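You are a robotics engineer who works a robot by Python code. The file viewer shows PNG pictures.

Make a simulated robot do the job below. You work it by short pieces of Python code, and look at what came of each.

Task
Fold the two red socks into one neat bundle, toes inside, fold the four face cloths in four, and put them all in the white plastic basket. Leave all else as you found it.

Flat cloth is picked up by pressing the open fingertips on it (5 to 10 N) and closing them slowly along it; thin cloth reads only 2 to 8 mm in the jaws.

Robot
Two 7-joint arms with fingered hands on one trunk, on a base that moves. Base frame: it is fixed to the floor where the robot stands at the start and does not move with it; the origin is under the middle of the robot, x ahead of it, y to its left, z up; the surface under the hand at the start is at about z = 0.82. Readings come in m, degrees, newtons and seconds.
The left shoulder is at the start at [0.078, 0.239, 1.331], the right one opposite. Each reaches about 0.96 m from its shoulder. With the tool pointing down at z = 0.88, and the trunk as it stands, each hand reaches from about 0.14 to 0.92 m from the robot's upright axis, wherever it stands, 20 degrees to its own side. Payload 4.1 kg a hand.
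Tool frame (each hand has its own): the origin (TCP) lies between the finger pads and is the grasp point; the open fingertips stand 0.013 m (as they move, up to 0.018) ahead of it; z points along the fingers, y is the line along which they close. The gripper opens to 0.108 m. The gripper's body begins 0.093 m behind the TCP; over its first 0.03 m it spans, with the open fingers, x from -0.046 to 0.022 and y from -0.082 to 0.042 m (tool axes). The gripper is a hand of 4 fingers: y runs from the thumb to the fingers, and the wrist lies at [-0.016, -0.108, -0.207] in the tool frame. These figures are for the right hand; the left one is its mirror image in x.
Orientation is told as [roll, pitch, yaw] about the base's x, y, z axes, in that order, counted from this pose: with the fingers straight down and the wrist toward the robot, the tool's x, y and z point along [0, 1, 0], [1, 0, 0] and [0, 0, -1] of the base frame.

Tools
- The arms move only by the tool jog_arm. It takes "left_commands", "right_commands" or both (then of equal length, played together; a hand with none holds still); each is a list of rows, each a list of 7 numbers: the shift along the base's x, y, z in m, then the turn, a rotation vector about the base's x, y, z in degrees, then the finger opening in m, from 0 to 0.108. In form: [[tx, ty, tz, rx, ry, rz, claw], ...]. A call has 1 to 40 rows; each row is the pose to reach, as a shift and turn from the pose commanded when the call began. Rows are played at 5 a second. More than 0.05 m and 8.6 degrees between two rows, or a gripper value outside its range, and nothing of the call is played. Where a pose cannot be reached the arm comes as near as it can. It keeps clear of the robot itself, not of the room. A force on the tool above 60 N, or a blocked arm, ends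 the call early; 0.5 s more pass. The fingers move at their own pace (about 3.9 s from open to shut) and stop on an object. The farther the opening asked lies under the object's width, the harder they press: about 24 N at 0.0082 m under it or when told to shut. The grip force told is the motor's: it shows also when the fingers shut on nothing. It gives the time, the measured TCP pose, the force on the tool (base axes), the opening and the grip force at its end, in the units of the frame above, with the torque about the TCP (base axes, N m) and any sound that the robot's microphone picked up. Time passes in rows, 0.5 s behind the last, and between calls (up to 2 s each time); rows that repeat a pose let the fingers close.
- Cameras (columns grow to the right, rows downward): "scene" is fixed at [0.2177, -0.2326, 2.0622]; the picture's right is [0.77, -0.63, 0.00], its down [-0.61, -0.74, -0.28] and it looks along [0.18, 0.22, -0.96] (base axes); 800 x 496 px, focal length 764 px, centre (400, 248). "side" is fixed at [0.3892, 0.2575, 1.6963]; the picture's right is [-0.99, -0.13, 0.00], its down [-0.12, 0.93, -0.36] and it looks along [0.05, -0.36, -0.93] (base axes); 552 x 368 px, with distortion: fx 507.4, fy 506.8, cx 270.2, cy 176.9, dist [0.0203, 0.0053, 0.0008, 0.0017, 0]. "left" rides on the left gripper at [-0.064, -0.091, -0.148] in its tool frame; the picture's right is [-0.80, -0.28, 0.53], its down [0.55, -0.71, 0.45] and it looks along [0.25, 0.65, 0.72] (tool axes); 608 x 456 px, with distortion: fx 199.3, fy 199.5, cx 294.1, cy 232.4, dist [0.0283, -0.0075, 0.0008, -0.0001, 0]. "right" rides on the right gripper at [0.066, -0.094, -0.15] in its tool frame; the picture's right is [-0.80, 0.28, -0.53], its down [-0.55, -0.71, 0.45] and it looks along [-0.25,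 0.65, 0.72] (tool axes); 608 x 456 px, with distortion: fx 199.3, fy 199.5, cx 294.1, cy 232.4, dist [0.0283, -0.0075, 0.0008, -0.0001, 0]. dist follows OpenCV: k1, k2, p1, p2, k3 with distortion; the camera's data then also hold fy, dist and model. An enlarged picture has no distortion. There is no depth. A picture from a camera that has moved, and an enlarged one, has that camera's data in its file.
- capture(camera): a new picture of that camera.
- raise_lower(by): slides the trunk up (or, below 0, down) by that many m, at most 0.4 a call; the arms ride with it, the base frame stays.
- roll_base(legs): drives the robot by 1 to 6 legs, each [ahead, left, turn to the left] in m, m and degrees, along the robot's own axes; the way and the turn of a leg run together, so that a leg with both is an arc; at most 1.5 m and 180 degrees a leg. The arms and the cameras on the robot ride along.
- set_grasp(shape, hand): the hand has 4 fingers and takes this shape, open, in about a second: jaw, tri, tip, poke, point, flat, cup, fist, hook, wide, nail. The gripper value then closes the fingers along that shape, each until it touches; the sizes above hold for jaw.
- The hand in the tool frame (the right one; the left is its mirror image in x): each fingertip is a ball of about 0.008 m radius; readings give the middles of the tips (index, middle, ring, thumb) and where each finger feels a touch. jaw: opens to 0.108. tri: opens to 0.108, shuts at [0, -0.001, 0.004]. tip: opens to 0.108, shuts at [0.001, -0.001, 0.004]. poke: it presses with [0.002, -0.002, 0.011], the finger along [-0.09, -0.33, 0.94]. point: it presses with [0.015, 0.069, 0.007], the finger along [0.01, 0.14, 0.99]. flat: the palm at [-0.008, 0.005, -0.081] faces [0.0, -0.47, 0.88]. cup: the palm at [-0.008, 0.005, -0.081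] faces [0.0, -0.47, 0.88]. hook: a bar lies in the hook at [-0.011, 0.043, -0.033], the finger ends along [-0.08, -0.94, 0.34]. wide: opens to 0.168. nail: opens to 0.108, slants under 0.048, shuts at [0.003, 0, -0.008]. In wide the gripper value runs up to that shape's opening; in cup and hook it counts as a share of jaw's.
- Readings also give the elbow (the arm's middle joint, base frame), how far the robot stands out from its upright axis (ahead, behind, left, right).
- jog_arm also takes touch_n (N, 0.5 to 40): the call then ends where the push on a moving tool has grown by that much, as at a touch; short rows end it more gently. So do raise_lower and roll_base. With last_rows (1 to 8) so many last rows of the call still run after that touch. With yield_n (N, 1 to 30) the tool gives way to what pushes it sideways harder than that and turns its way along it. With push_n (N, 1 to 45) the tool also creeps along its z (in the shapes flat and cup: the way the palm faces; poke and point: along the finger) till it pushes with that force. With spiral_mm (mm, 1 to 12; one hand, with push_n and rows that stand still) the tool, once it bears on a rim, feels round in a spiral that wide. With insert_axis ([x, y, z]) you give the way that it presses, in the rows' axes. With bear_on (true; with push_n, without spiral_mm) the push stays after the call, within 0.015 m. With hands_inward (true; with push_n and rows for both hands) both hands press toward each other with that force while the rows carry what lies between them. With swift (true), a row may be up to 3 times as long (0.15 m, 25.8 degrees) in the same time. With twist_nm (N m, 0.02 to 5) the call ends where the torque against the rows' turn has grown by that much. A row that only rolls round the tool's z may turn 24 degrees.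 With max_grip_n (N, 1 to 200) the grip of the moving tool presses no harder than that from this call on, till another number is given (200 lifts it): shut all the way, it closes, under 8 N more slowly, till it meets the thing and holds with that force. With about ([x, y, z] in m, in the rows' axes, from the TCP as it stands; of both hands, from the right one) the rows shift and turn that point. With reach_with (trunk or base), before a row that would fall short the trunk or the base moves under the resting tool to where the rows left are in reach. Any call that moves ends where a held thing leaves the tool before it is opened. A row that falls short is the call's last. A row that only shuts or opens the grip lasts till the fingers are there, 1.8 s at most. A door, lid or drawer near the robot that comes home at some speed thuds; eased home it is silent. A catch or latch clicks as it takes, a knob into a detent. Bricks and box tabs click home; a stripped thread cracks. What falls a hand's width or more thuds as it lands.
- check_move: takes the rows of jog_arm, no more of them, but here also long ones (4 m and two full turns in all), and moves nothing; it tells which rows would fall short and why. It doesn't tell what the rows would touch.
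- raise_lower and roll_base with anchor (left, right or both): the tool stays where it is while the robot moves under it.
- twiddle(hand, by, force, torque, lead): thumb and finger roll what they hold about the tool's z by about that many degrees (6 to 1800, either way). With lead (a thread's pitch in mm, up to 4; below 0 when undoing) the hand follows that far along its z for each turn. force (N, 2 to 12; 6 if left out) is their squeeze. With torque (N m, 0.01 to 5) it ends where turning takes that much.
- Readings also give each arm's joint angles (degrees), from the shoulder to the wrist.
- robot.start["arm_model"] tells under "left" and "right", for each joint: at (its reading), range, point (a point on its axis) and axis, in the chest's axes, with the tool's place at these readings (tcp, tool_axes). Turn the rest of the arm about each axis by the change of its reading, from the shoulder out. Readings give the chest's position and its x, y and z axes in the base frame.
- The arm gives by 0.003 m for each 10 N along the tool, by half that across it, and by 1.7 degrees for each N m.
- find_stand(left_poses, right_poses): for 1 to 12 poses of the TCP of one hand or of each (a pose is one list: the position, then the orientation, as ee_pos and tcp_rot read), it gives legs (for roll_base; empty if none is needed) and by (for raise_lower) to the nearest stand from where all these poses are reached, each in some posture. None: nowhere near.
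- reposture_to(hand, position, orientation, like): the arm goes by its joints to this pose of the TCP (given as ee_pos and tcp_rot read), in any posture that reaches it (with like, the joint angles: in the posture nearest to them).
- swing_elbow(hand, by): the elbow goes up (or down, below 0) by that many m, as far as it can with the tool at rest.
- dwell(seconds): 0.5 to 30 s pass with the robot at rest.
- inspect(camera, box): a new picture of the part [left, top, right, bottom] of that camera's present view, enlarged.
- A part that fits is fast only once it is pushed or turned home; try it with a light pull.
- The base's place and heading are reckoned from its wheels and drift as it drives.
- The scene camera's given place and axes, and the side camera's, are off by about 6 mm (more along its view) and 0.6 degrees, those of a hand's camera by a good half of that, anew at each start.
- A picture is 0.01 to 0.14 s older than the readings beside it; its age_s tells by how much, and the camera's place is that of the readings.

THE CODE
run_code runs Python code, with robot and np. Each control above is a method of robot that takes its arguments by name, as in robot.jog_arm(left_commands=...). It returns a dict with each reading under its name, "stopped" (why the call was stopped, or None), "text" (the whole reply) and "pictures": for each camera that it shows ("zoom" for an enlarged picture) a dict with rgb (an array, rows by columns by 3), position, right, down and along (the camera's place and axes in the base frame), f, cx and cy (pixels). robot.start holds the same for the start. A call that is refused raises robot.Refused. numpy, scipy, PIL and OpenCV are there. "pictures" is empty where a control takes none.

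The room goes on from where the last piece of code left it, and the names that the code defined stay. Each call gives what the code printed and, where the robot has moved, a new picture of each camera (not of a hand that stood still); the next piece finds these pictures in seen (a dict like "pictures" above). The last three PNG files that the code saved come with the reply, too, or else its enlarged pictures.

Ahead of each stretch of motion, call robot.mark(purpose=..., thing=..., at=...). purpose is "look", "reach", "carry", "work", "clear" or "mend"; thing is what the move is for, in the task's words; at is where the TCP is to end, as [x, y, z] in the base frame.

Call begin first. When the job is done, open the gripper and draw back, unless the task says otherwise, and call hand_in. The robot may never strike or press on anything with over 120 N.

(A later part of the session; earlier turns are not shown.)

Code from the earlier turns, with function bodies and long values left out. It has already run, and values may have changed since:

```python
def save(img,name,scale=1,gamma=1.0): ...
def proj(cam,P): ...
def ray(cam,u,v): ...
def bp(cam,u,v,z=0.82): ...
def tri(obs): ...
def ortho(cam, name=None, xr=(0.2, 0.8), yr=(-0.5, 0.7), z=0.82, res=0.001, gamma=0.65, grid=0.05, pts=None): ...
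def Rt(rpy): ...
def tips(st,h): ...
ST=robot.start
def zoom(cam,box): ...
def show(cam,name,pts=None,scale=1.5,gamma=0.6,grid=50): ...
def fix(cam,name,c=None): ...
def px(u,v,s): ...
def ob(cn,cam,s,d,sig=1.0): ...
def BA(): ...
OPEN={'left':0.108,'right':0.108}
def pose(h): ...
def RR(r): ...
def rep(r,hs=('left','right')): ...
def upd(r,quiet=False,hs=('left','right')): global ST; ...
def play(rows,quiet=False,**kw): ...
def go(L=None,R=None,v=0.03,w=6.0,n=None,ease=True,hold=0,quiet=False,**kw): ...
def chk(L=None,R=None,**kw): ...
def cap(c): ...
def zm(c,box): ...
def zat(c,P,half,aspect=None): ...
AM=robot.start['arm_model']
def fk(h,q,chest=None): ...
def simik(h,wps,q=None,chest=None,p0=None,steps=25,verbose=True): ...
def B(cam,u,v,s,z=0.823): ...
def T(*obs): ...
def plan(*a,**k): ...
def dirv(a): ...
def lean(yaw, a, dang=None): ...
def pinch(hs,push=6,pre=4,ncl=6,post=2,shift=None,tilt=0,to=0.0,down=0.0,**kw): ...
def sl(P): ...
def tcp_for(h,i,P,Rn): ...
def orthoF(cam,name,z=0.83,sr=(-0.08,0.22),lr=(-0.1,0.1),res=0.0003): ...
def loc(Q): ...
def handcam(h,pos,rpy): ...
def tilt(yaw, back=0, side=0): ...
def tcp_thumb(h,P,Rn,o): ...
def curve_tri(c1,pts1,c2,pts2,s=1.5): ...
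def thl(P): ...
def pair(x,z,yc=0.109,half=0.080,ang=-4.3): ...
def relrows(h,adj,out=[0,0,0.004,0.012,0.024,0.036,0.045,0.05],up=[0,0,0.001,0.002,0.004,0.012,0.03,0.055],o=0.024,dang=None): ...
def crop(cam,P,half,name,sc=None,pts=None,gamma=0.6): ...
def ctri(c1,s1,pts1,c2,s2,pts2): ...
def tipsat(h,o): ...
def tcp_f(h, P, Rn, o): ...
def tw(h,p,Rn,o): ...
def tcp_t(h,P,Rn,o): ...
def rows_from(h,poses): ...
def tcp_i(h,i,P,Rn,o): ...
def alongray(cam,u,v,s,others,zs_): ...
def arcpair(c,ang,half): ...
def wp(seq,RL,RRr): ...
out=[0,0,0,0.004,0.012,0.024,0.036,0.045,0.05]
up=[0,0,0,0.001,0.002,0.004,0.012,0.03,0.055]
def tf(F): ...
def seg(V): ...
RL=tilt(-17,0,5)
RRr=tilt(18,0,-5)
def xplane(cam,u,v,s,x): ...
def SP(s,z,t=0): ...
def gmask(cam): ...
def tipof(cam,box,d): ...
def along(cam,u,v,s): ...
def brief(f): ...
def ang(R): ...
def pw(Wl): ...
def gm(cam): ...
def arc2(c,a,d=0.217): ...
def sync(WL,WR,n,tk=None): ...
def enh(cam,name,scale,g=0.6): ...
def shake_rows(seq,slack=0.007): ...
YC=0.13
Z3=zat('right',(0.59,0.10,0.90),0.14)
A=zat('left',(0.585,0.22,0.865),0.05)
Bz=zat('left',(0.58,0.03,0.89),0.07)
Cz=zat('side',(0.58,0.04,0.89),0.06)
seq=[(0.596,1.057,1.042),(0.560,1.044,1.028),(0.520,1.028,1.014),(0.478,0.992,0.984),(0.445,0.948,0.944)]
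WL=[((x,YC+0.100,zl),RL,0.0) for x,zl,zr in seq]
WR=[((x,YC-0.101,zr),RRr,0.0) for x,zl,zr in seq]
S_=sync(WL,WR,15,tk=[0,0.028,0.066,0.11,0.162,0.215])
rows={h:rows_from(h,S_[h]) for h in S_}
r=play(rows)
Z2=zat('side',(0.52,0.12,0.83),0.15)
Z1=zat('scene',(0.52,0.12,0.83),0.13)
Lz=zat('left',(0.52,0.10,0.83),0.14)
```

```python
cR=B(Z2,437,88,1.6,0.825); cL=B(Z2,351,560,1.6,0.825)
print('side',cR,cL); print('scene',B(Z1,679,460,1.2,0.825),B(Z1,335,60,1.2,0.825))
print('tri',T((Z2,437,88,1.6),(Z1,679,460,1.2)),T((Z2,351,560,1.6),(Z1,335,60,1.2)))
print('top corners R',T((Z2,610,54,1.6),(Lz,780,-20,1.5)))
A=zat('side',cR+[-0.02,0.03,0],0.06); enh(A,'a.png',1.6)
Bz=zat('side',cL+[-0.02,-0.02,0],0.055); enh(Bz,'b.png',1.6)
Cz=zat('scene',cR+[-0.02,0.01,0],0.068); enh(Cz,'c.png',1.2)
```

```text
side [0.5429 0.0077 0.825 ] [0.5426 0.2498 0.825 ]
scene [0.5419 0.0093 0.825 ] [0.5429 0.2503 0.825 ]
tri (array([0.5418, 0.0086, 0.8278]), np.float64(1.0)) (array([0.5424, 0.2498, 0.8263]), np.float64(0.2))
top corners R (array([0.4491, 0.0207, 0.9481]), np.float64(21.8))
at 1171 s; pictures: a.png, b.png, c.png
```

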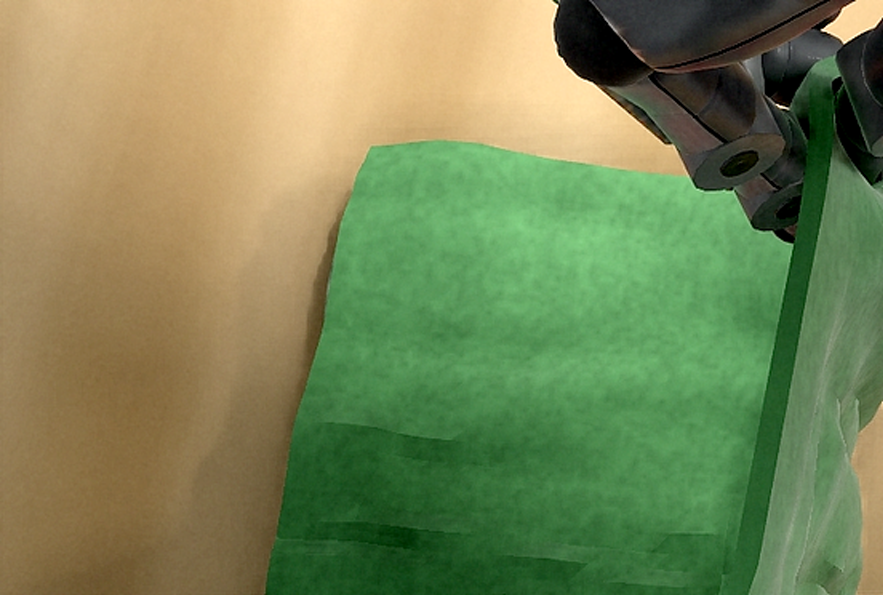

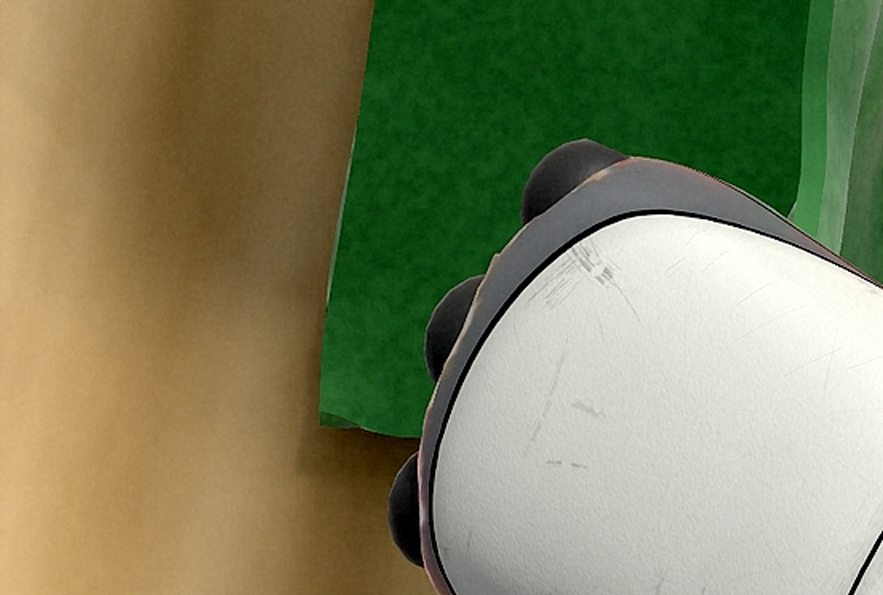

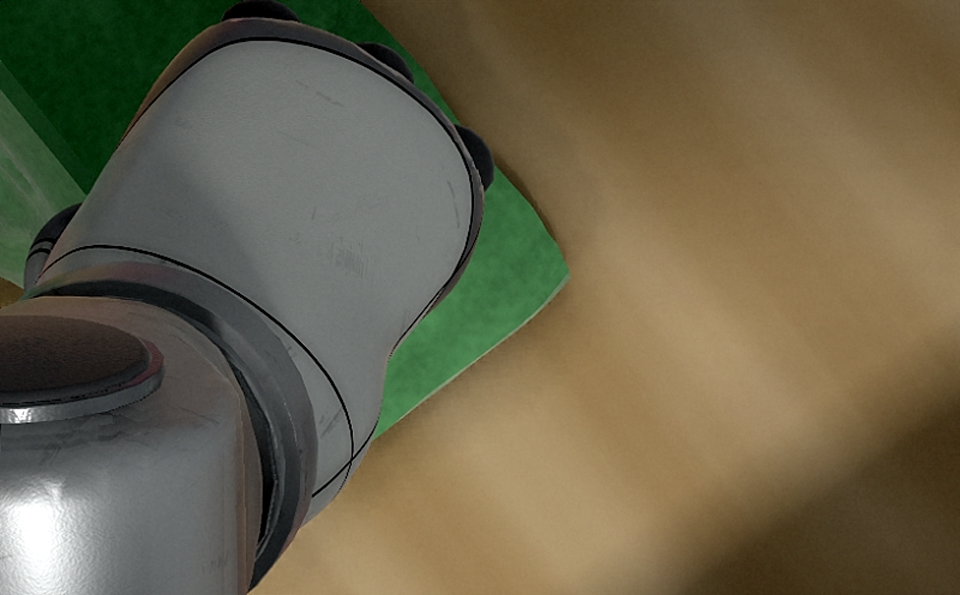

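```python
seq=[(0.450,0.928),(0.483,0.906),(0.508,0.876),(0.518,0.847)]
WL=[((x,0.2305,z),RL,0.0) for x,z in seq]; WR=[((x,0.0275,z),RRr,0.0) for x,z in seq]
S_=sync(WL,WR,11,tk=[0,0.022,0.062,0.101,0.132])
rows={h:rows_from(h,S_[h]) for h in S_}
r=robot.check_move(left_commands=rows['left'].tolist(),right_commands=rows['right'].tolist()); print(r['text'].split('\n')[0])
assert 'every row' in r['text']
robot.mark(purpose='mend',thing='green face cloth',at=[0.518,0.2305,0.847])
r=play(rows)
Z2=zat('side',(0.49,0.12,0.83),0.15); show(Z2,'a.png',scale=1.6)
Z3=zat('right',(0.49,0.08,0.83),0.10); show(Z3,'b.png',scale=1.5)
Lz=zat('left',(0.49,0.16,0.83),0.11); show(Lz,'c.png',scale=1.5)
```

```text
every row is in reach
t 1173.9 stopped: None
  left [0.5178, 0.2297, 0.8471] [-5.1, -0.1, -17.0] F [-0.5, -2.9, 1.8] w 0.001 g 24.2 q [1.1, 30.4, -31.0, 106.3, 17.7, -53.8, 22.4]
  right [0.5183, 0.0274, 0.8469] [4.7, 0.0, 18.1] F [-2.4, 1.3, 0.4] w 0.0 g 24.2 q [63.0, 25.3, -117.0, 96.2, 3.9, -53.3, 119.5]
  | left joints allow a turn about the tool's z of: [280.0, -90.0]
  | right joints allow a turn about the tool's z of: [120.0, -300.0]
at 1174 s; pictures: scene, right, left, side, a.png, b.png, c.png
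```

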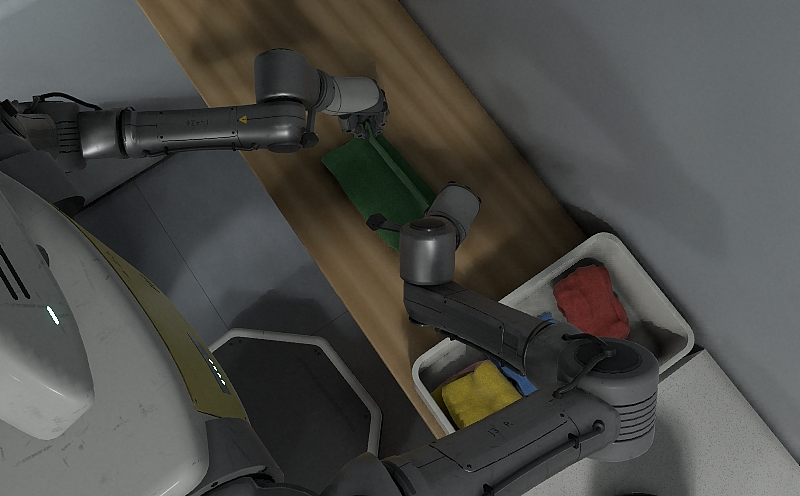

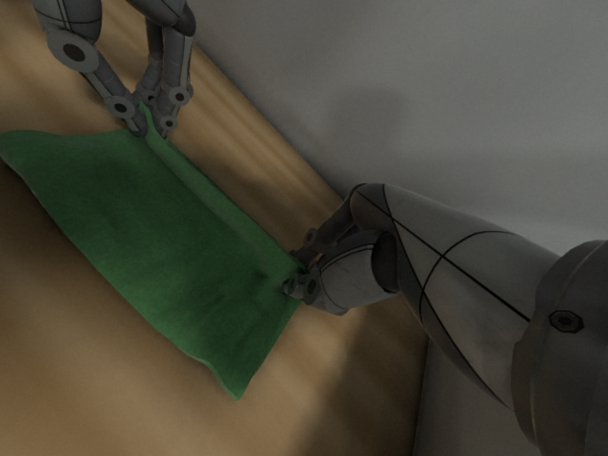

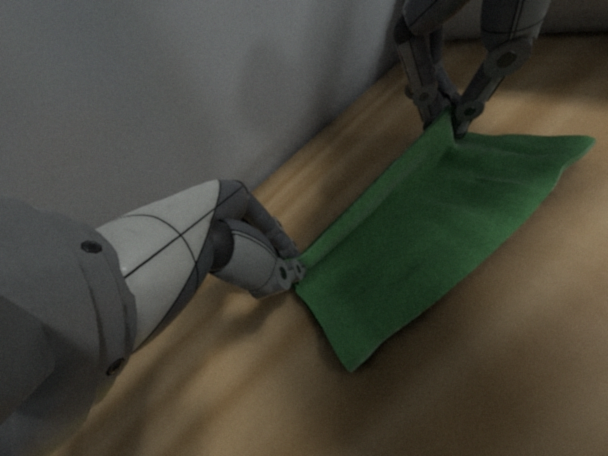

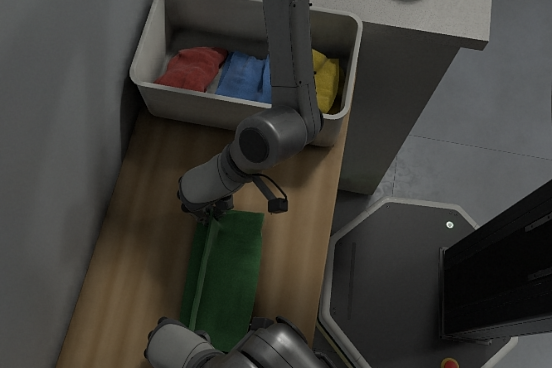

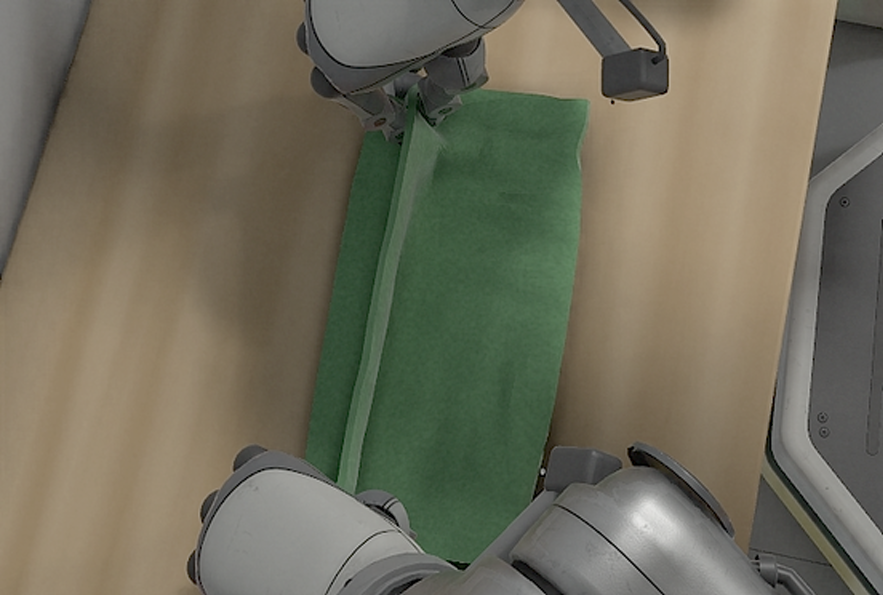

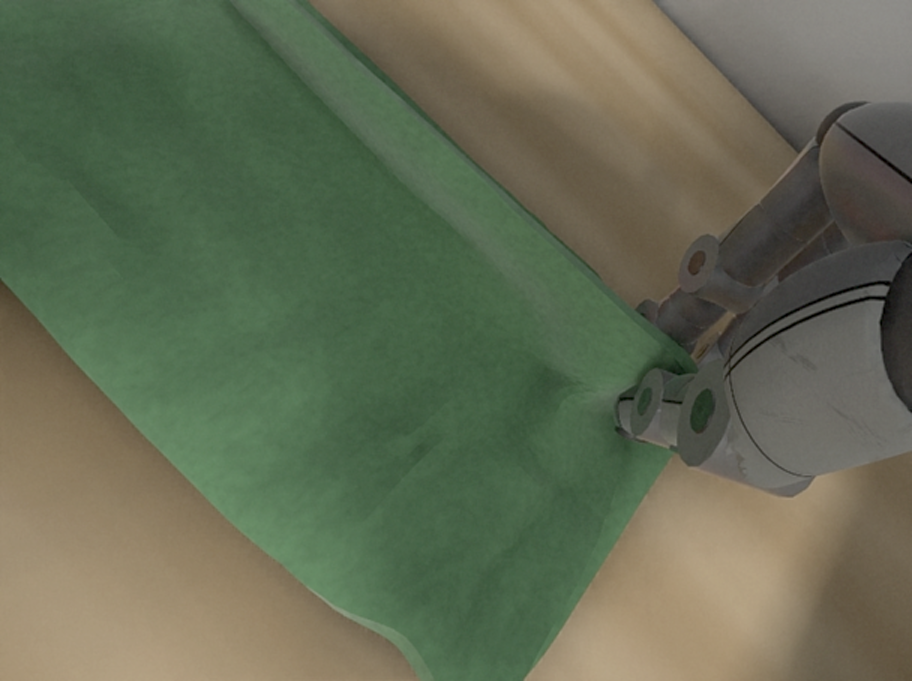

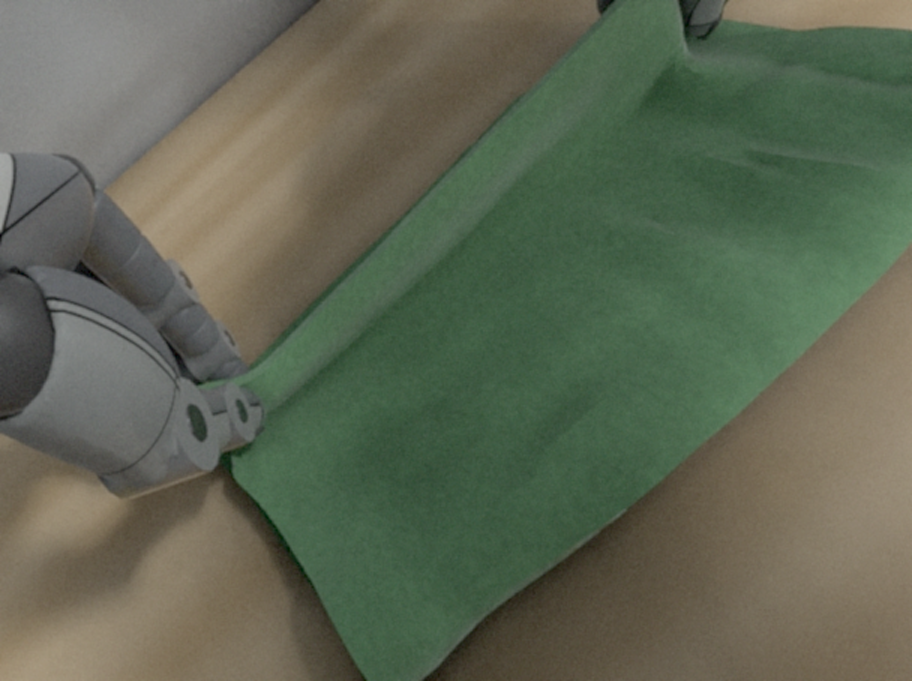

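```python
rows={h:relrows(h,[0,0,0],out,up,0.024,dang=0)[2:] for h in ('left','right')}
print(rows['left'].round(3))
robot.mark(purpose='clear',thing='green face cloth',at=[0.568,0.23,0.902])
r=play(rows)
Z2=zat('side',(0.49,0.12,0.83),0.15); show(Z2,'a.png',scale=1.6)
Z3=zat('right',(0.49,0.08,0.83),0.12); show(Z3,'b.png',scale=1.5)
Lz=zat('left',(0.49,0.16,0.83),0.13); show(Lz,'c.png',scale=1.5)
```

```text
[[ 0.     0.     0.     0.     0.     0.     0.024]
 [ 0.     0.     0.     0.     0.     0.     0.024]
 [ 0.     0.     0.     0.     0.     0.     0.024]
 [ 0.004 -0.     0.001  0.     0.     0.     0.024]
 [ 0.012 -0.     0.002  0.     0.     0.     0.024]
 [ 0.024 -0.     0.004  0.     0.     0.     0.024]
 [ 0.036 -0.     0.012  0.     0.     0.     0.024]
 [ 0.045 -0.     0.03   0.     0.     0.     0.024]
 [ 0.05  -0.     0.055  0.     0.     0.     0.024]]
t 1177.3 stopped: None
  left [0.5694, 0.2296, 0.9018] [-5.0, -0.2, -16.9] F [0.6, -0.2, 0.1] w 0.0231 g 0.1 q [9.0, 31.9, -29.5, 107.4, 23.0, -60.8, 23.4]
  right [0.5699, 0.0275, 0.9014] [4.8, 0.0, 18.0] F [-1.9, 0.2, 2.2] w 0.0252 g 0.1 q [70.6, 27.8, -115.5, 97.9, 11.7, -49.7, 116.4]
  | left joints allow a turn about the tool's z of: [220.0, -120.0]
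  | right joints allow a turn about the tool's z of: [120.0, -160.0]
at 1177 s; pictures: scene, right, left, side, a.png, b.png, c.png
```

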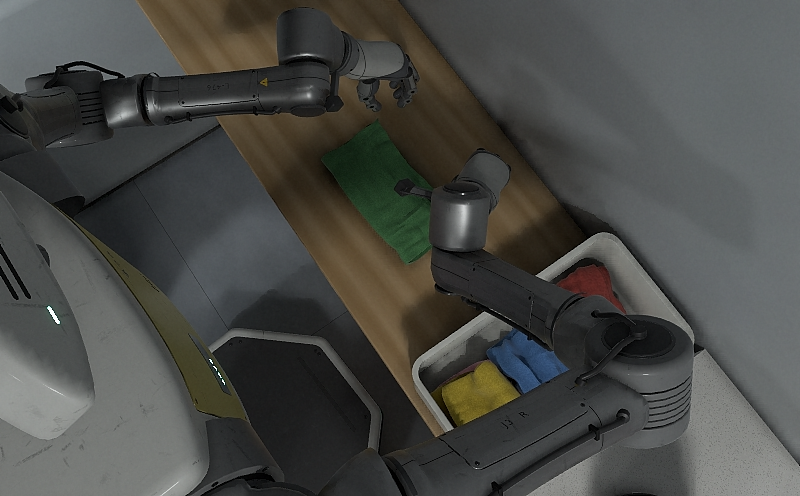

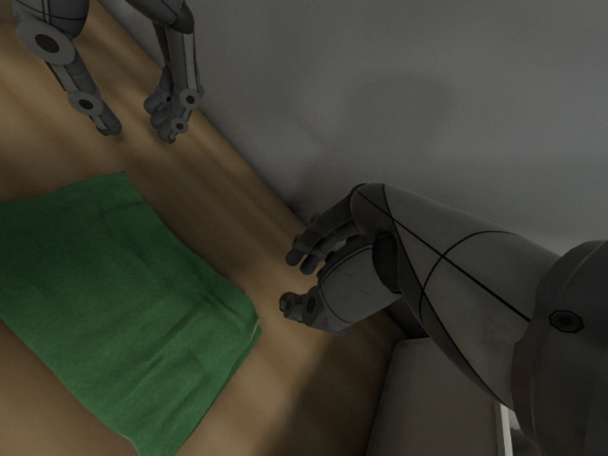

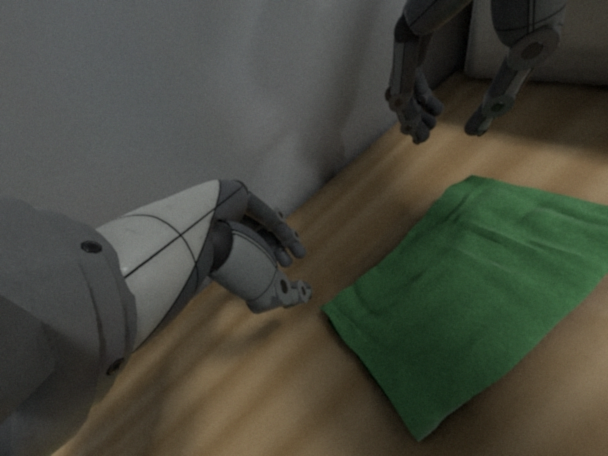

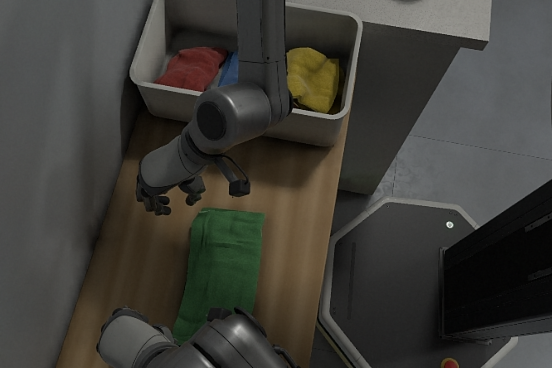

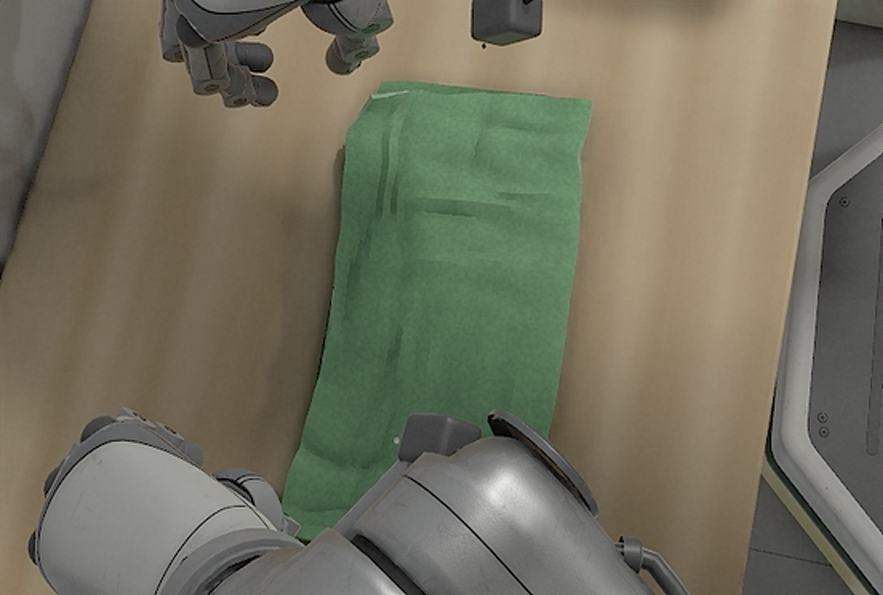

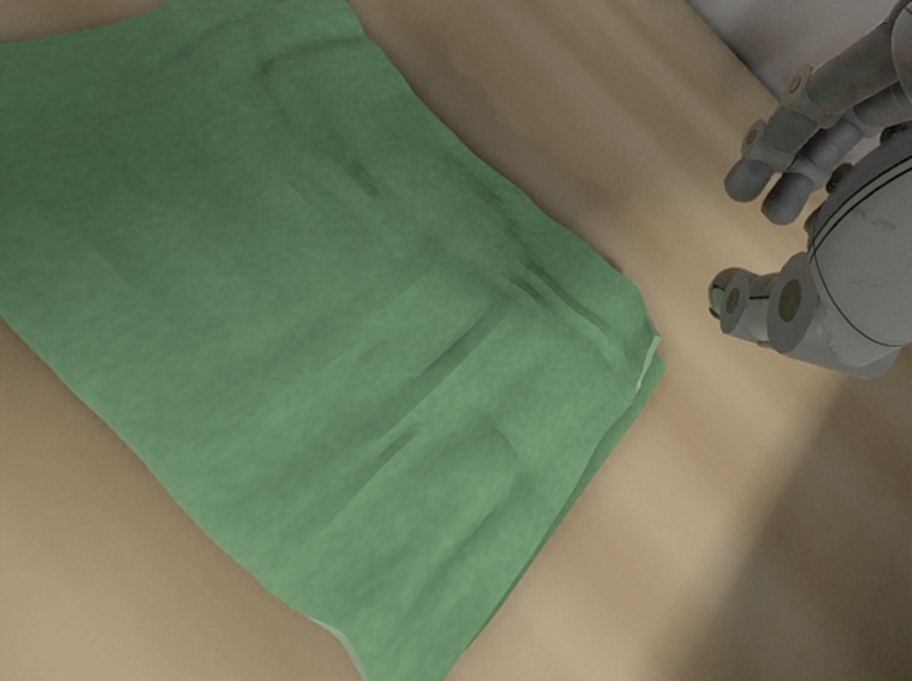

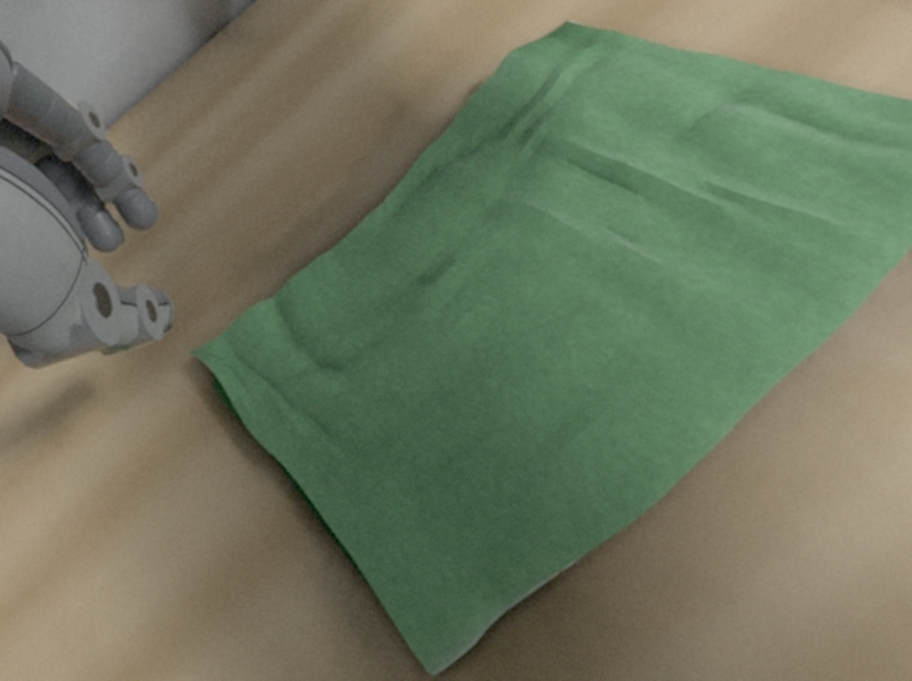

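```python
nR=B(Z2,591,100,1.6,0.828); fR=B(Z2,381,82,1.6,0.824); fR2=B(Z2,372,96,1.6,0.830)
fL=B(Lz,195,353,1.5,0.828); nL=B(Lz,432,676,1.5,0.828)
print(nR,fR,fR2,fL,nL)
print('mid far',B(Z2,328,320,1.6,0.828),'mid near',B(Z2,567,335,1.6,0.83))
Cs=cap('scene'); print('scene',B(Cs,322,159,1,0.828),B(Cs,378,122,1,0.828),B(Cs,406,263,1,0.828))
ctr=(nR+fR+fL+nL)/4; print(ctr)
simik('right',[((0.55,-0.05,1.02),tilt(30,0,0)),((0.49,-0.24,1.15),tilt(48,0,0)),((0.44,-0.42,1.22),tilt(65,0,0))])
simik('left',[((0.545,0.19,0.925),tilt(-48,0,2)),((0.49,0.135,0.895),tilt(-84,-1,0)),((0.485,0.13,0.8375),tilt(-90,-1,0)),((0.49,0.05,0.98),tilt(-90,0,0)),((0.50,-0.15,0.99),tilt(-90,0,0)),((0.50,-0.225,0.905),tilt(-90,0,0)),((0.50,-0.28,0.875),tilt(-90,0,0))])
show(robot.start['pictures']['scene'],'a.png',scale=1.2); print(robot.start['right_ee_pos'] if 'right_ee_pos' in robot.start else list(robot.start.keys()))
```

```text
[0.4285 0.0057 0.828 ] [0.5415 0.0089 0.824 ] [0.5438 0.0189 0.83  ] [0.5587 0.2434 0.828 ] [0.4354 0.2464 0.828 ]
mid far [0.5455 0.1377 0.828 ] mid near [0.4243 0.13   0.83  ]
scene [0.4339 0.2474 0.828 ] [0.5528 0.2413 0.828 ] [0.43   0.0118 0.828 ]
[0.491  0.1261 0.827 ]
right [ 0.55 -0.05  1.02] err 0.000 q [  85.   45. -121.  119.   13.  -46.  107.] elbow [ 0.441 -0.393  1.424] wrist [ 0.464 -0.118  1.227]
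right [ 0.49 -0.24  1.15] err 0.000 q [ 110.   81. -146.  134.   13.  -12.   78.] elbow [ 0.271 -0.54   1.572] wrist [ 0.43  -0.331  1.357]
right [ 0.44 -0.42  1.22] err 0.000 q [ 131.  113. -138.  125.  125.  -49.  -49.] elbow [ 0.09  -0.602  1.528] wrist [ 0.409 -0.525  1.427]
left [0.545 0.19  0.925] err 0.000 q [ 17.  41. -38. 111.  45. -58.  -0.] elbow [0.203 0.472 1.128] wrist [0.49  0.286 1.131]
left [0.49  0.135 0.895] err 0.000 q [ 24.  43. -50. 110.  66. -56. -35.] elbow [0.24  0.474 1.15 ] wrist [0.494 0.248 1.1  ]
left [0.485 0.13  0.838] err 0.000 q [ 24.  40. -54. 100.  70. -54. -47.] elbow [0.246 0.453 1.136] wrist [0.501 0.242 1.043]
left [0.49 0.05 0.98] err 0.000 q [ 33.  38. -52. 116.  65. -67. -24.] elbow [0.301 0.432 1.16 ] wrist [0.506 0.158 1.187]
left [ 0.5  -0.15  0.99] err 0.000 q [ 44.  13. -59.  99.  54. -68. -13.] elbow [0.362 0.26  1.147] wrist [ 0.516 -0.042  1.197]
left [ 0.5   -0.225  0.905] err 0.000 q [ 44.   0. -65.  77.  51. -57. -19.] elbow [0.346 0.179 1.136] wrist [ 0.516 -0.117  1.112]
left [ 0.5   -0.28   0.875] err 0.000 q [ 47. -10. -66.  60.  53. -50. -24.] elbow [0.337 0.112 1.151] wrist [ 0.516 -0.172  1.082]
[0.5381, -0.1628, 1.0204]
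at 1177 s; pictures: a.png
```

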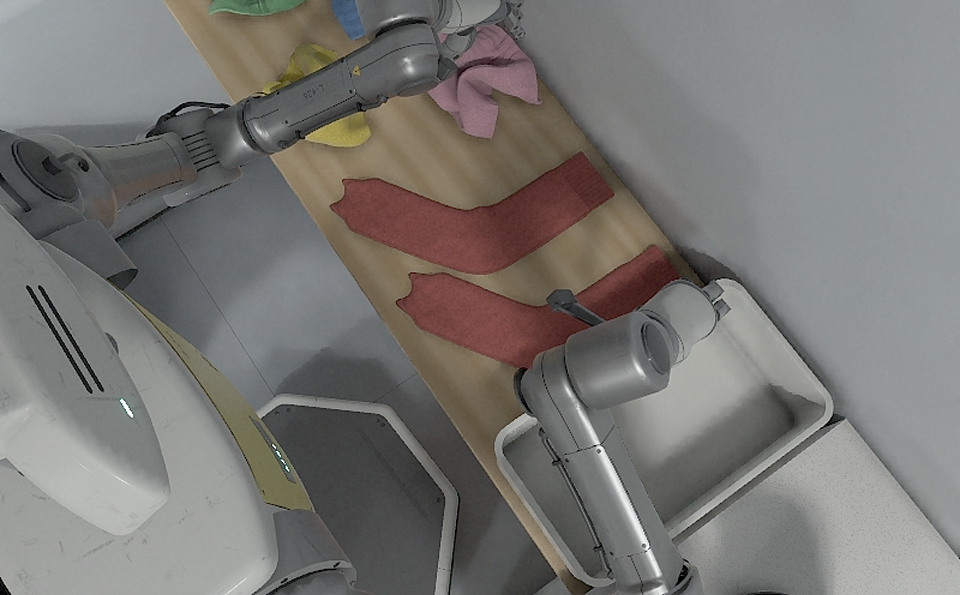

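```python
print(np.array(AM['right']['range']))
for name,W in {
 'A':[((0.56,-0.04,1.02),tilt(18,0,0)),((0.53,-0.24,1.14),tilt(18,0,0)),((0.50,-0.43,1.21),tilt(18,0,0))],
 'B':[((0.56,-0.04,1.02),tilt(22,-8,0)),((0.53,-0.22,1.15),tilt(35,-20,0)),((0.50,-0.40,1.23),tilt(50,-30,0))],
 'C':[((0.56,-0.04,1.02),tilt(22,-8,0)),((0.53,-0.22,1.15),tilt(45,-25,0)),((0.50,-0.38,1.23),tilt(70,-35,0))],
 'D':[((0.56,-0.04,1.02),tilt(10,0,0)),((0.53,-0.24,1.14),tilt(0,0,0)),((0.50,-0.43,1.21),tilt(-10,0,0))],
 }.items():
    print(name); simik('right',W)
```

```text
[[ -66.  170.]
 [ -23.  147.]
 [-147.  147.]
 [   2.  144.]
 [-164.  164.]
 [-115.  115.]
 [-172.  172.]]
A
right [ 0.56 -0.04  1.02] err 0.000 q [  83.   41. -117.  119.   19.  -56.  113.] elbow [ 0.449 -0.374  1.411] wrist [ 0.462 -0.089  1.227]
right [ 0.53 -0.24  1.14] err 0.000 q [  96.   79. -127.  136.   21.  -41.   95.] elbow [ 0.295 -0.542  1.528] wrist [ 0.432 -0.289  1.347]
right [ 0.5  -0.43  1.21] err 0.000 q [ 119.  110. -139.  134.   65.  -32.   37.] elbow [ 0.102 -0.601  1.533] wrist [ 0.402 -0.479  1.417]
B
right [ 0.56 -0.04  1.02] err 0.000 q [  79.   43. -117.  119.    5.  -58.  115.] elbow [ 0.438 -0.395  1.387] wrist [ 0.44  -0.106  1.21 ]
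right [ 0.53 -0.22  1.15] err 0.000 q [  75.   86. -112.  129.  -27.  -23.  113.] elbow [ 0.247 -0.581  1.474] wrist [ 0.398 -0.332  1.307]
right [ 0.5  -0.4   1.23] err 0.000 q [-16.  86.   0. 106. -28.  37.  98.] elbow [ 0.057 -0.621  1.377] wrist [ 0.386 -0.561  1.355]
C
right [ 0.56 -0.04  1.02] err 0.000 q [  79.   43. -117.  119.    5.  -58.  115.] elbow [ 0.438 -0.395  1.387] wrist [ 0.44  -0.106  1.21 ]
right [ 0.53 -0.22  1.15] err 0.000 q [ 49.  87. -80. 120. -50.  -4. 127.] elbow [ 0.213 -0.599  1.42 ] wrist [ 0.41  -0.363  1.292]
right [ 0.5  -0.38  1.23] err 0.000 q [  3.  82. -16.  96. -23.  59.  86.] elbow [ 0.111 -0.616  1.35 ] wrist [ 0.444 -0.58   1.337]
D
right [ 0.56 -0.04  1.02] err 0.000 q [  82.   40. -115.  119.   22.  -64.  117.] elbow [ 0.451 -0.367  1.402] wrist [ 0.456 -0.075  1.227]
right [ 0.53 -0.24  1.14] err 0.000 q [  91.   76. -120.  140.   25.  -59.  109.] elbow [ 0.314 -0.534  1.511] wrist [ 0.422 -0.256  1.347]
right [ 0.5  -0.43  1.21] err 0.000 q [ 100.  107. -123.  139.   42.  -49.   82.] elbow [ 0.119 -0.6    1.533] wrist [ 0.391 -0.427  1.417]
at 1177 s; pictures: none, as the robot has not moved
```

```python
WR=[((0.562,-0.02,1.01),tilt(17,0,0),0.024),((0.54,-0.22,1.13),tilt(14,0,0),0.024),((0.52,-0.41,1.19),tilt(10,0,0),0.024)]
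WL=[((0.545,0.205,0.922),tilt(-40,0,2),0.05),((0.495,0.14,0.90),tilt(-80,-1,0),0.092),((0.484,0.127,0.8375),tilt(-90,-1,0),0.092)]
simik('right',[w[:2] for w in WR])
n=20
SR=sync(None,WR,n,tk=[0,0.12,0.35,0.55])['right']; SL=sync(WL,None,n,tk=[0,0.3,0.7,1.0])['left']
rows={'left':rows_from('left',SL),'right':rows_from('right',SR)}
A=rows['left']; o=OPEN['left']
for i in range(len(A)):
    if abs(A[i,6]-0.092)<0.004: A[i,6]=0.092
    elif abs(A[i,6]-o)<0.004: A[i,6]=o
    o=A[i,6]
for h in rows:
    d=np.diff(np.vstack([np.zeros(7),rows[h]]),axis=0); print(h,np.linalg.norm(d[:,:3],axis=1).max(),np.linalg.norm(d[:,3:6],axis=1).max())
print(min(np.linalg.norm(a[0]-b[0]) for a,b in zip(SL,SR)))
print(np.array([s[0] for s in SR]).round(3)[:9])
r=robot.check_move(left_commands=rows['left'].tolist(),right_commands=rows['right'].tolist()); print(r['text'])
```

```text
right [ 0.562 -0.02   1.01 ] err 0.000 q [  83.   38. -116.  116.   20.  -58.  114.] elbow [ 0.455 -0.354  1.399] wrist [ 0.463 -0.067  1.217]
right [ 0.54 -0.22  1.13] err 0.000 q [  93.   74. -124.  135.   21.  -46.  101.] elbow [ 0.322 -0.526  1.516] wrist [ 0.439 -0.262  1.337]
right [ 0.52 -0.41  1.19] err 0.000 q [ 108.  103. -135.  133.   45.  -32.   64.] elbow [ 0.145 -0.595  1.542] wrist [ 0.416 -0.445  1.397]
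left 0.016241969137564136 6.36862499616227
right 0.03827064042793575 1.1514135149949816
0.20481258869320895
[[ 0.569  0.024  0.916]
 [ 0.568  0.018  0.935]
 [ 0.567  0.01   0.957]
 [ 0.565 -0.001  0.98 ]
 [ 0.563 -0.014  1.002]
 [ 0.56  -0.031  1.023]
 [ 0.558 -0.054  1.043]
 [ 0.555 -0.082  1.063]
 [ 0.551 -0.114  1.081]]
every row is in reach
left fingertips at the last pose, as now bent (base frame): [[0.475, 0.108, 0.834], [0.493, 0.107, 0.834], [0.512, 0.107, 0.838], [0.485, 0.147, 0.834]]
right fingertips at the last pose, as now bent (base frame): [[0.538, -0.398, 1.186], [0.541, -0.415, 1.186], [0.545, -0.434, 1.19], [0.499, -0.415, 1.187]]
at 1177 s; pictures: scene, side
```

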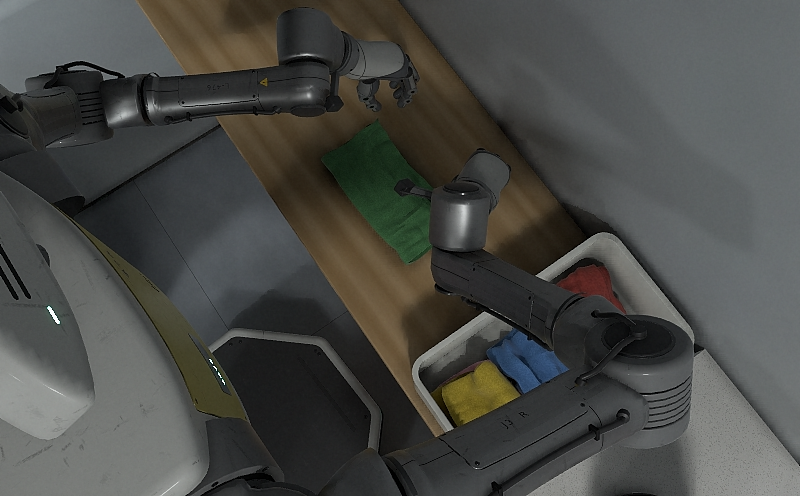

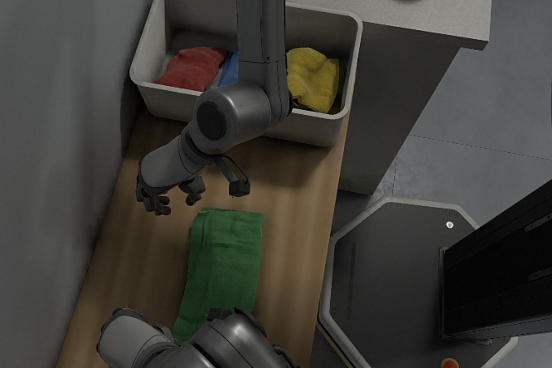

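```python
WR=[((0.562,-0.02,1.01),tilt(17,0,0),0.024),((0.545,-0.20,1.105),tilt(14,0,0),0.024),((0.53,-0.37,1.15),tilt(10,0,0),0.024)]
simik('right',[w[:2] for w in WR])
SR=sync(None,WR,n,tk=[0,0.12,0.33,0.51])['right']
rows['right']=rows_from('right',SR)
r=robot.check_move(left_commands=rows['left'].tolist(),right_commands=rows['right'].tolist()); print(r['text'].split('\n')[0])
assert 'every row' in r['text']
robot.mark(purpose='reach',thing='green face cloth',at=[0.484,0.127,0.8375])
r=play(rows)
print(np.round(tips(ST,'left'),4))
Z2=zat('side',(0.49,0.12,0.83),0.15); show(Z2,'a.png',scale=1.6)
Z1=zat('scene',(0.49,0.12,0.83),0.14); show(Z1,'b.png',scale=1.2)
Z4=zat('side',(0.49,-0.26,0.87),0.14); show(Z4,'c.png',scale=1.6)
```

```text
right [ 0.562 -0.02   1.01 ] err 0.000 q [  83.   38. -116.  116.   20.  -58.  114.] elbow [ 0.455 -0.354  1.399] wrist [ 0.463 -0.067  1.217]
right [ 0.545 -0.2    1.105] err 0.000 q [  90.   69. -122.  133.   18.  -48.  105.] elbow [ 0.347 -0.511  1.496] wrist [ 0.444 -0.242  1.312]
right [ 0.53 -0.37  1.15] err 0.000 q [  98.   95. -132.  132.   28.  -32.   83.] elbow [ 0.198 -0.585  1.535] wrist [ 0.426 -0.405  1.357]
every row is in reach
t 1182.5 stopped: None
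  left [0.4844, 0.1251, 0.8386] [-0.1, -0.9, -90.1] F [-0.6, -0.8, 4.9] w 0.0889 g 1.2 q [24.7, 40.1, -54.4, 101.2, 69.6, -53.4, -45.8]
  right [0.5301, -0.3708, 1.1495] [0.4, -0.2, 10.0] F [-2.0, -0.5, -1.9] w 0.0252 g 0.0 q [91.8, 96.4, -123.8, 133.3, 29.7, -33.2, 80.1]
  | left joints allow a turn about the tool's z of: [220.0, -110.0]
  | right joints allow a turn about the tool's z of: [110.0, -20.0]
[[0.4758 0.0763 0.8345]
 [0.4946 0.074  0.8357]
 [0.5121 0.0794 0.8402]
 [0.4897 0.1722 0.8335]]
at 1183 s; pictures: scene, right, left, side, a.png, b.png, c.png
```

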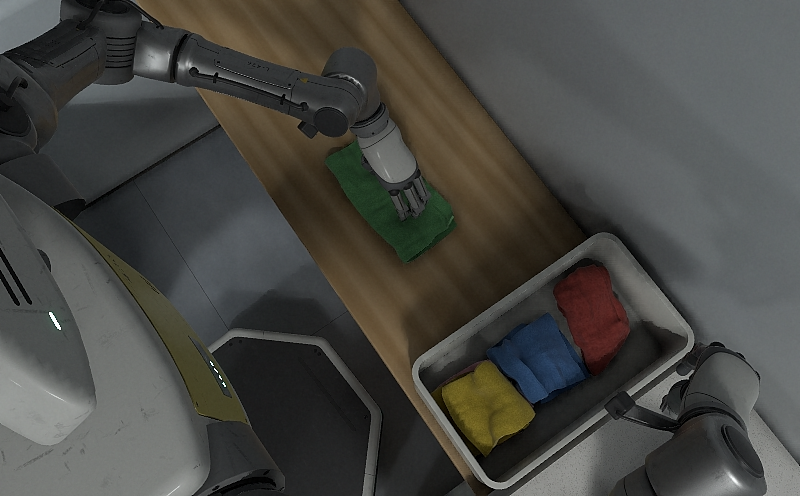

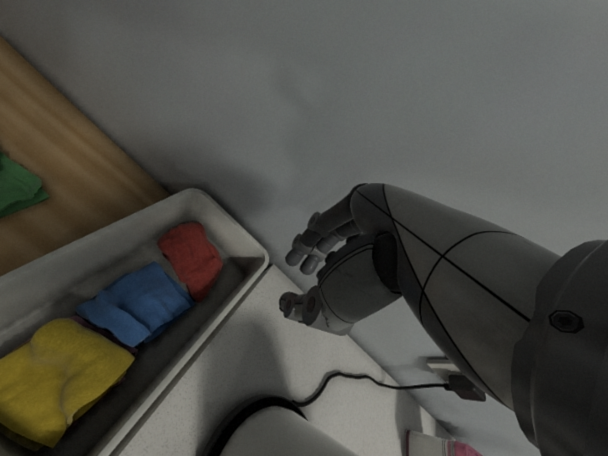

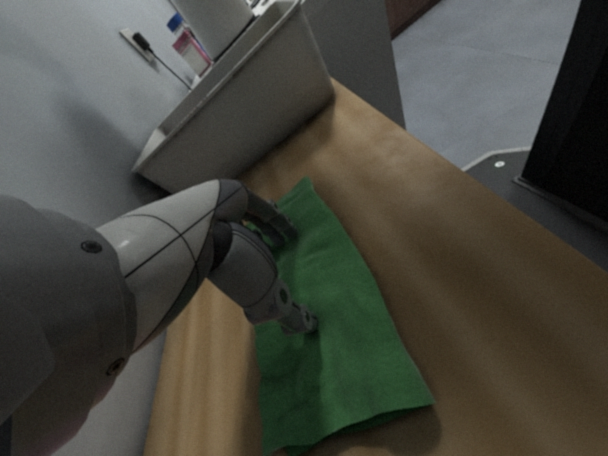

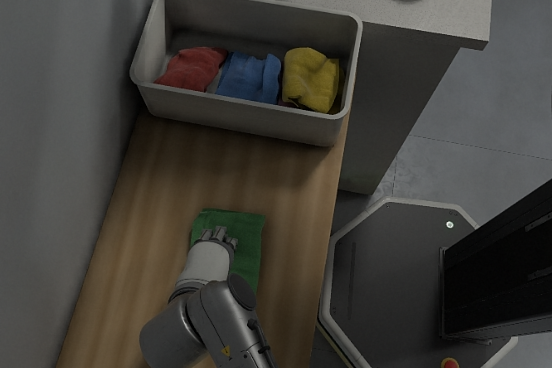

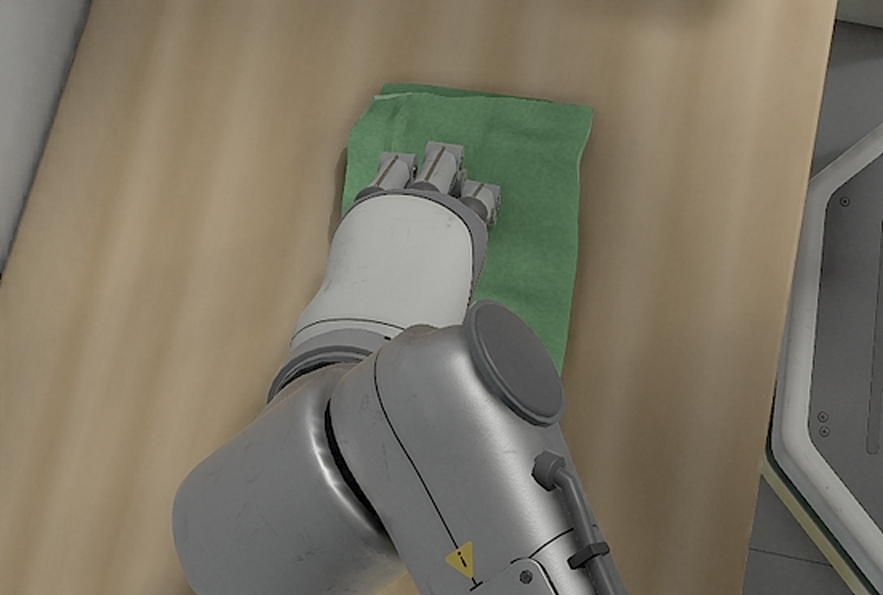

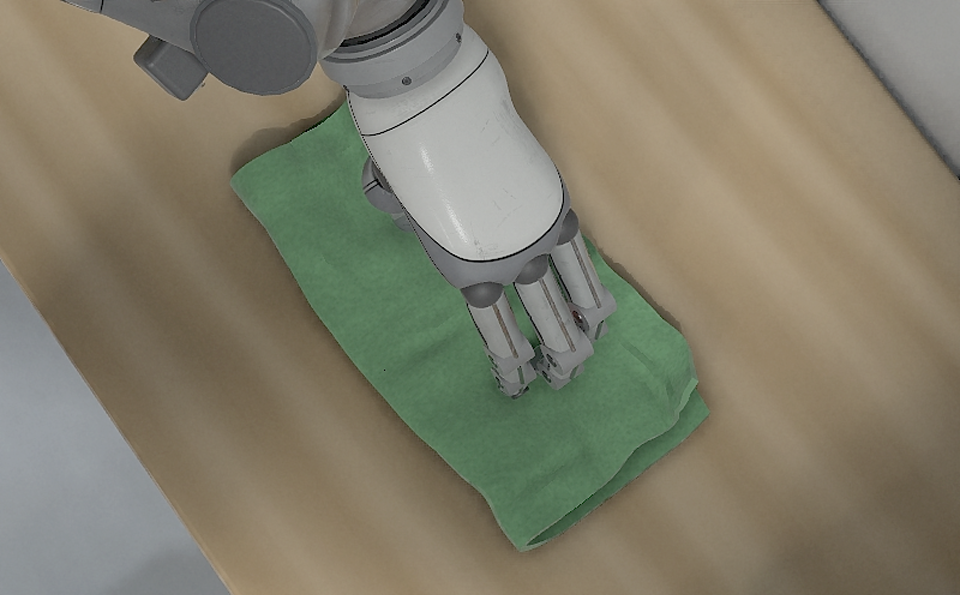

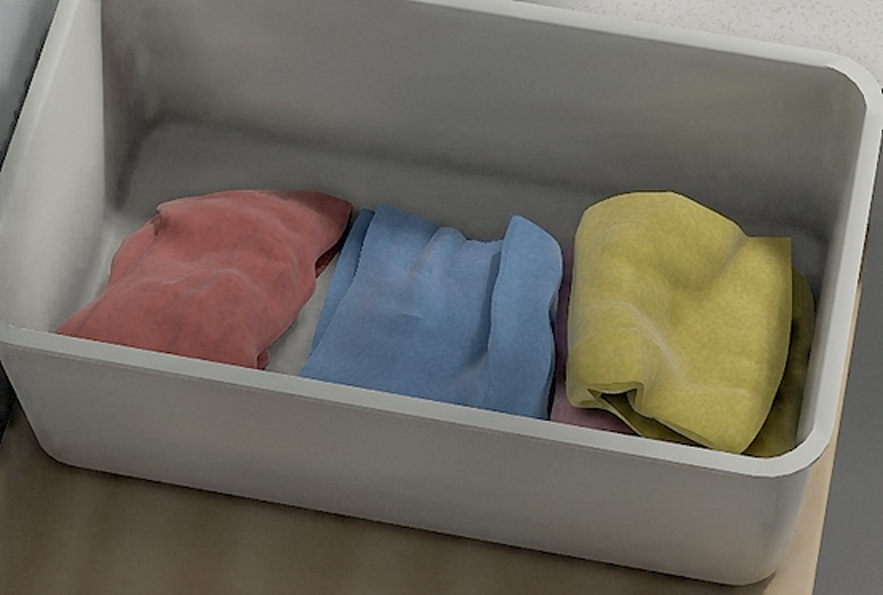

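```python
robot.mark(purpose='work',thing='green face cloth',at=[0.487,0.09,0.975])
r=pinch(['left'],push=8,pre=2,ncl=17,post=2,tilt=-2,max_grip_n=14)
w=ST['left_gripper_width'] if 'left_gripper_width' in ST else None
print([k for k in ST if k.startswith('left')]); 
Lz0=zat('left',pose('left')[0]+[0,0,0.0],0.07); show(Lz0,'c.png',scale=1.5)
p=pose('left')[0]
WL=[((p[0],p[1],0.88),tilt(-90,-1,0),0.0),((p[0],p[1]-0.005,0.935),tilt(-90,0,0),0.0),((0.49,0.08,0.985),tilt(-90,0,0),0.0)]
S_=sync(WL,None,11,tk=[0,0.045,0.10,0.165])
r=play({'left':rows_from('left',S_['left'])})
Lz=zat('left',pose('left')[0]+[0,0,-0.05],0.10); show(Lz,'a.png',scale=1.5)
Z1=zat('scene',pose('left')[0]+[0,0,-0.05],0.10); show(Z1,'b.png',scale=1.2)
```

```text
t 1187.2 stopped: None
  left [0.4845, 0.1251, 0.8368] [0.0, -2.7, -90.3] F [-0.3, -2.6, 8.2] w 0.021 g 14.2 q [24.3, 40.2, -53.7, 100.4, 72.1, -52.3, -48.6]
  | left_mean force: [-0.15, -2.32, 8.21]
  | right_mean force: [-1.41, 0.25, -3.14]
  | left joints allow a turn about the tool's z of: [220.0, -110.0]
['left_ee_pos', 'left_tcp_rot', 'left_force', 'left_ft_torque', 'left_width', 'left_finger_force', 'left_shape', 'left_fingertips', 'left_joint angles', 'left_elbow', "left joints allow a turn about the tool's z of", 'left_mean force', 'left hand out of reach, approached as far as the arm can', 'left_touch']
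t 1191.5 stopped: None
  left [0.4901, 0.0822, 0.9811] [-0.1, -0.3, -89.7] F [0.2, 0.2, 0.4] w 0.0147 g 14.5 q [32.5, 43.0, -51.1, 118.6, 68.0, -64.2, -25.7]
  | left joints allow a turn about the tool's z of: [230.0, -140.0]
at 1192 s; pictures: scene, left, side, c.png, a.png, b.png
```

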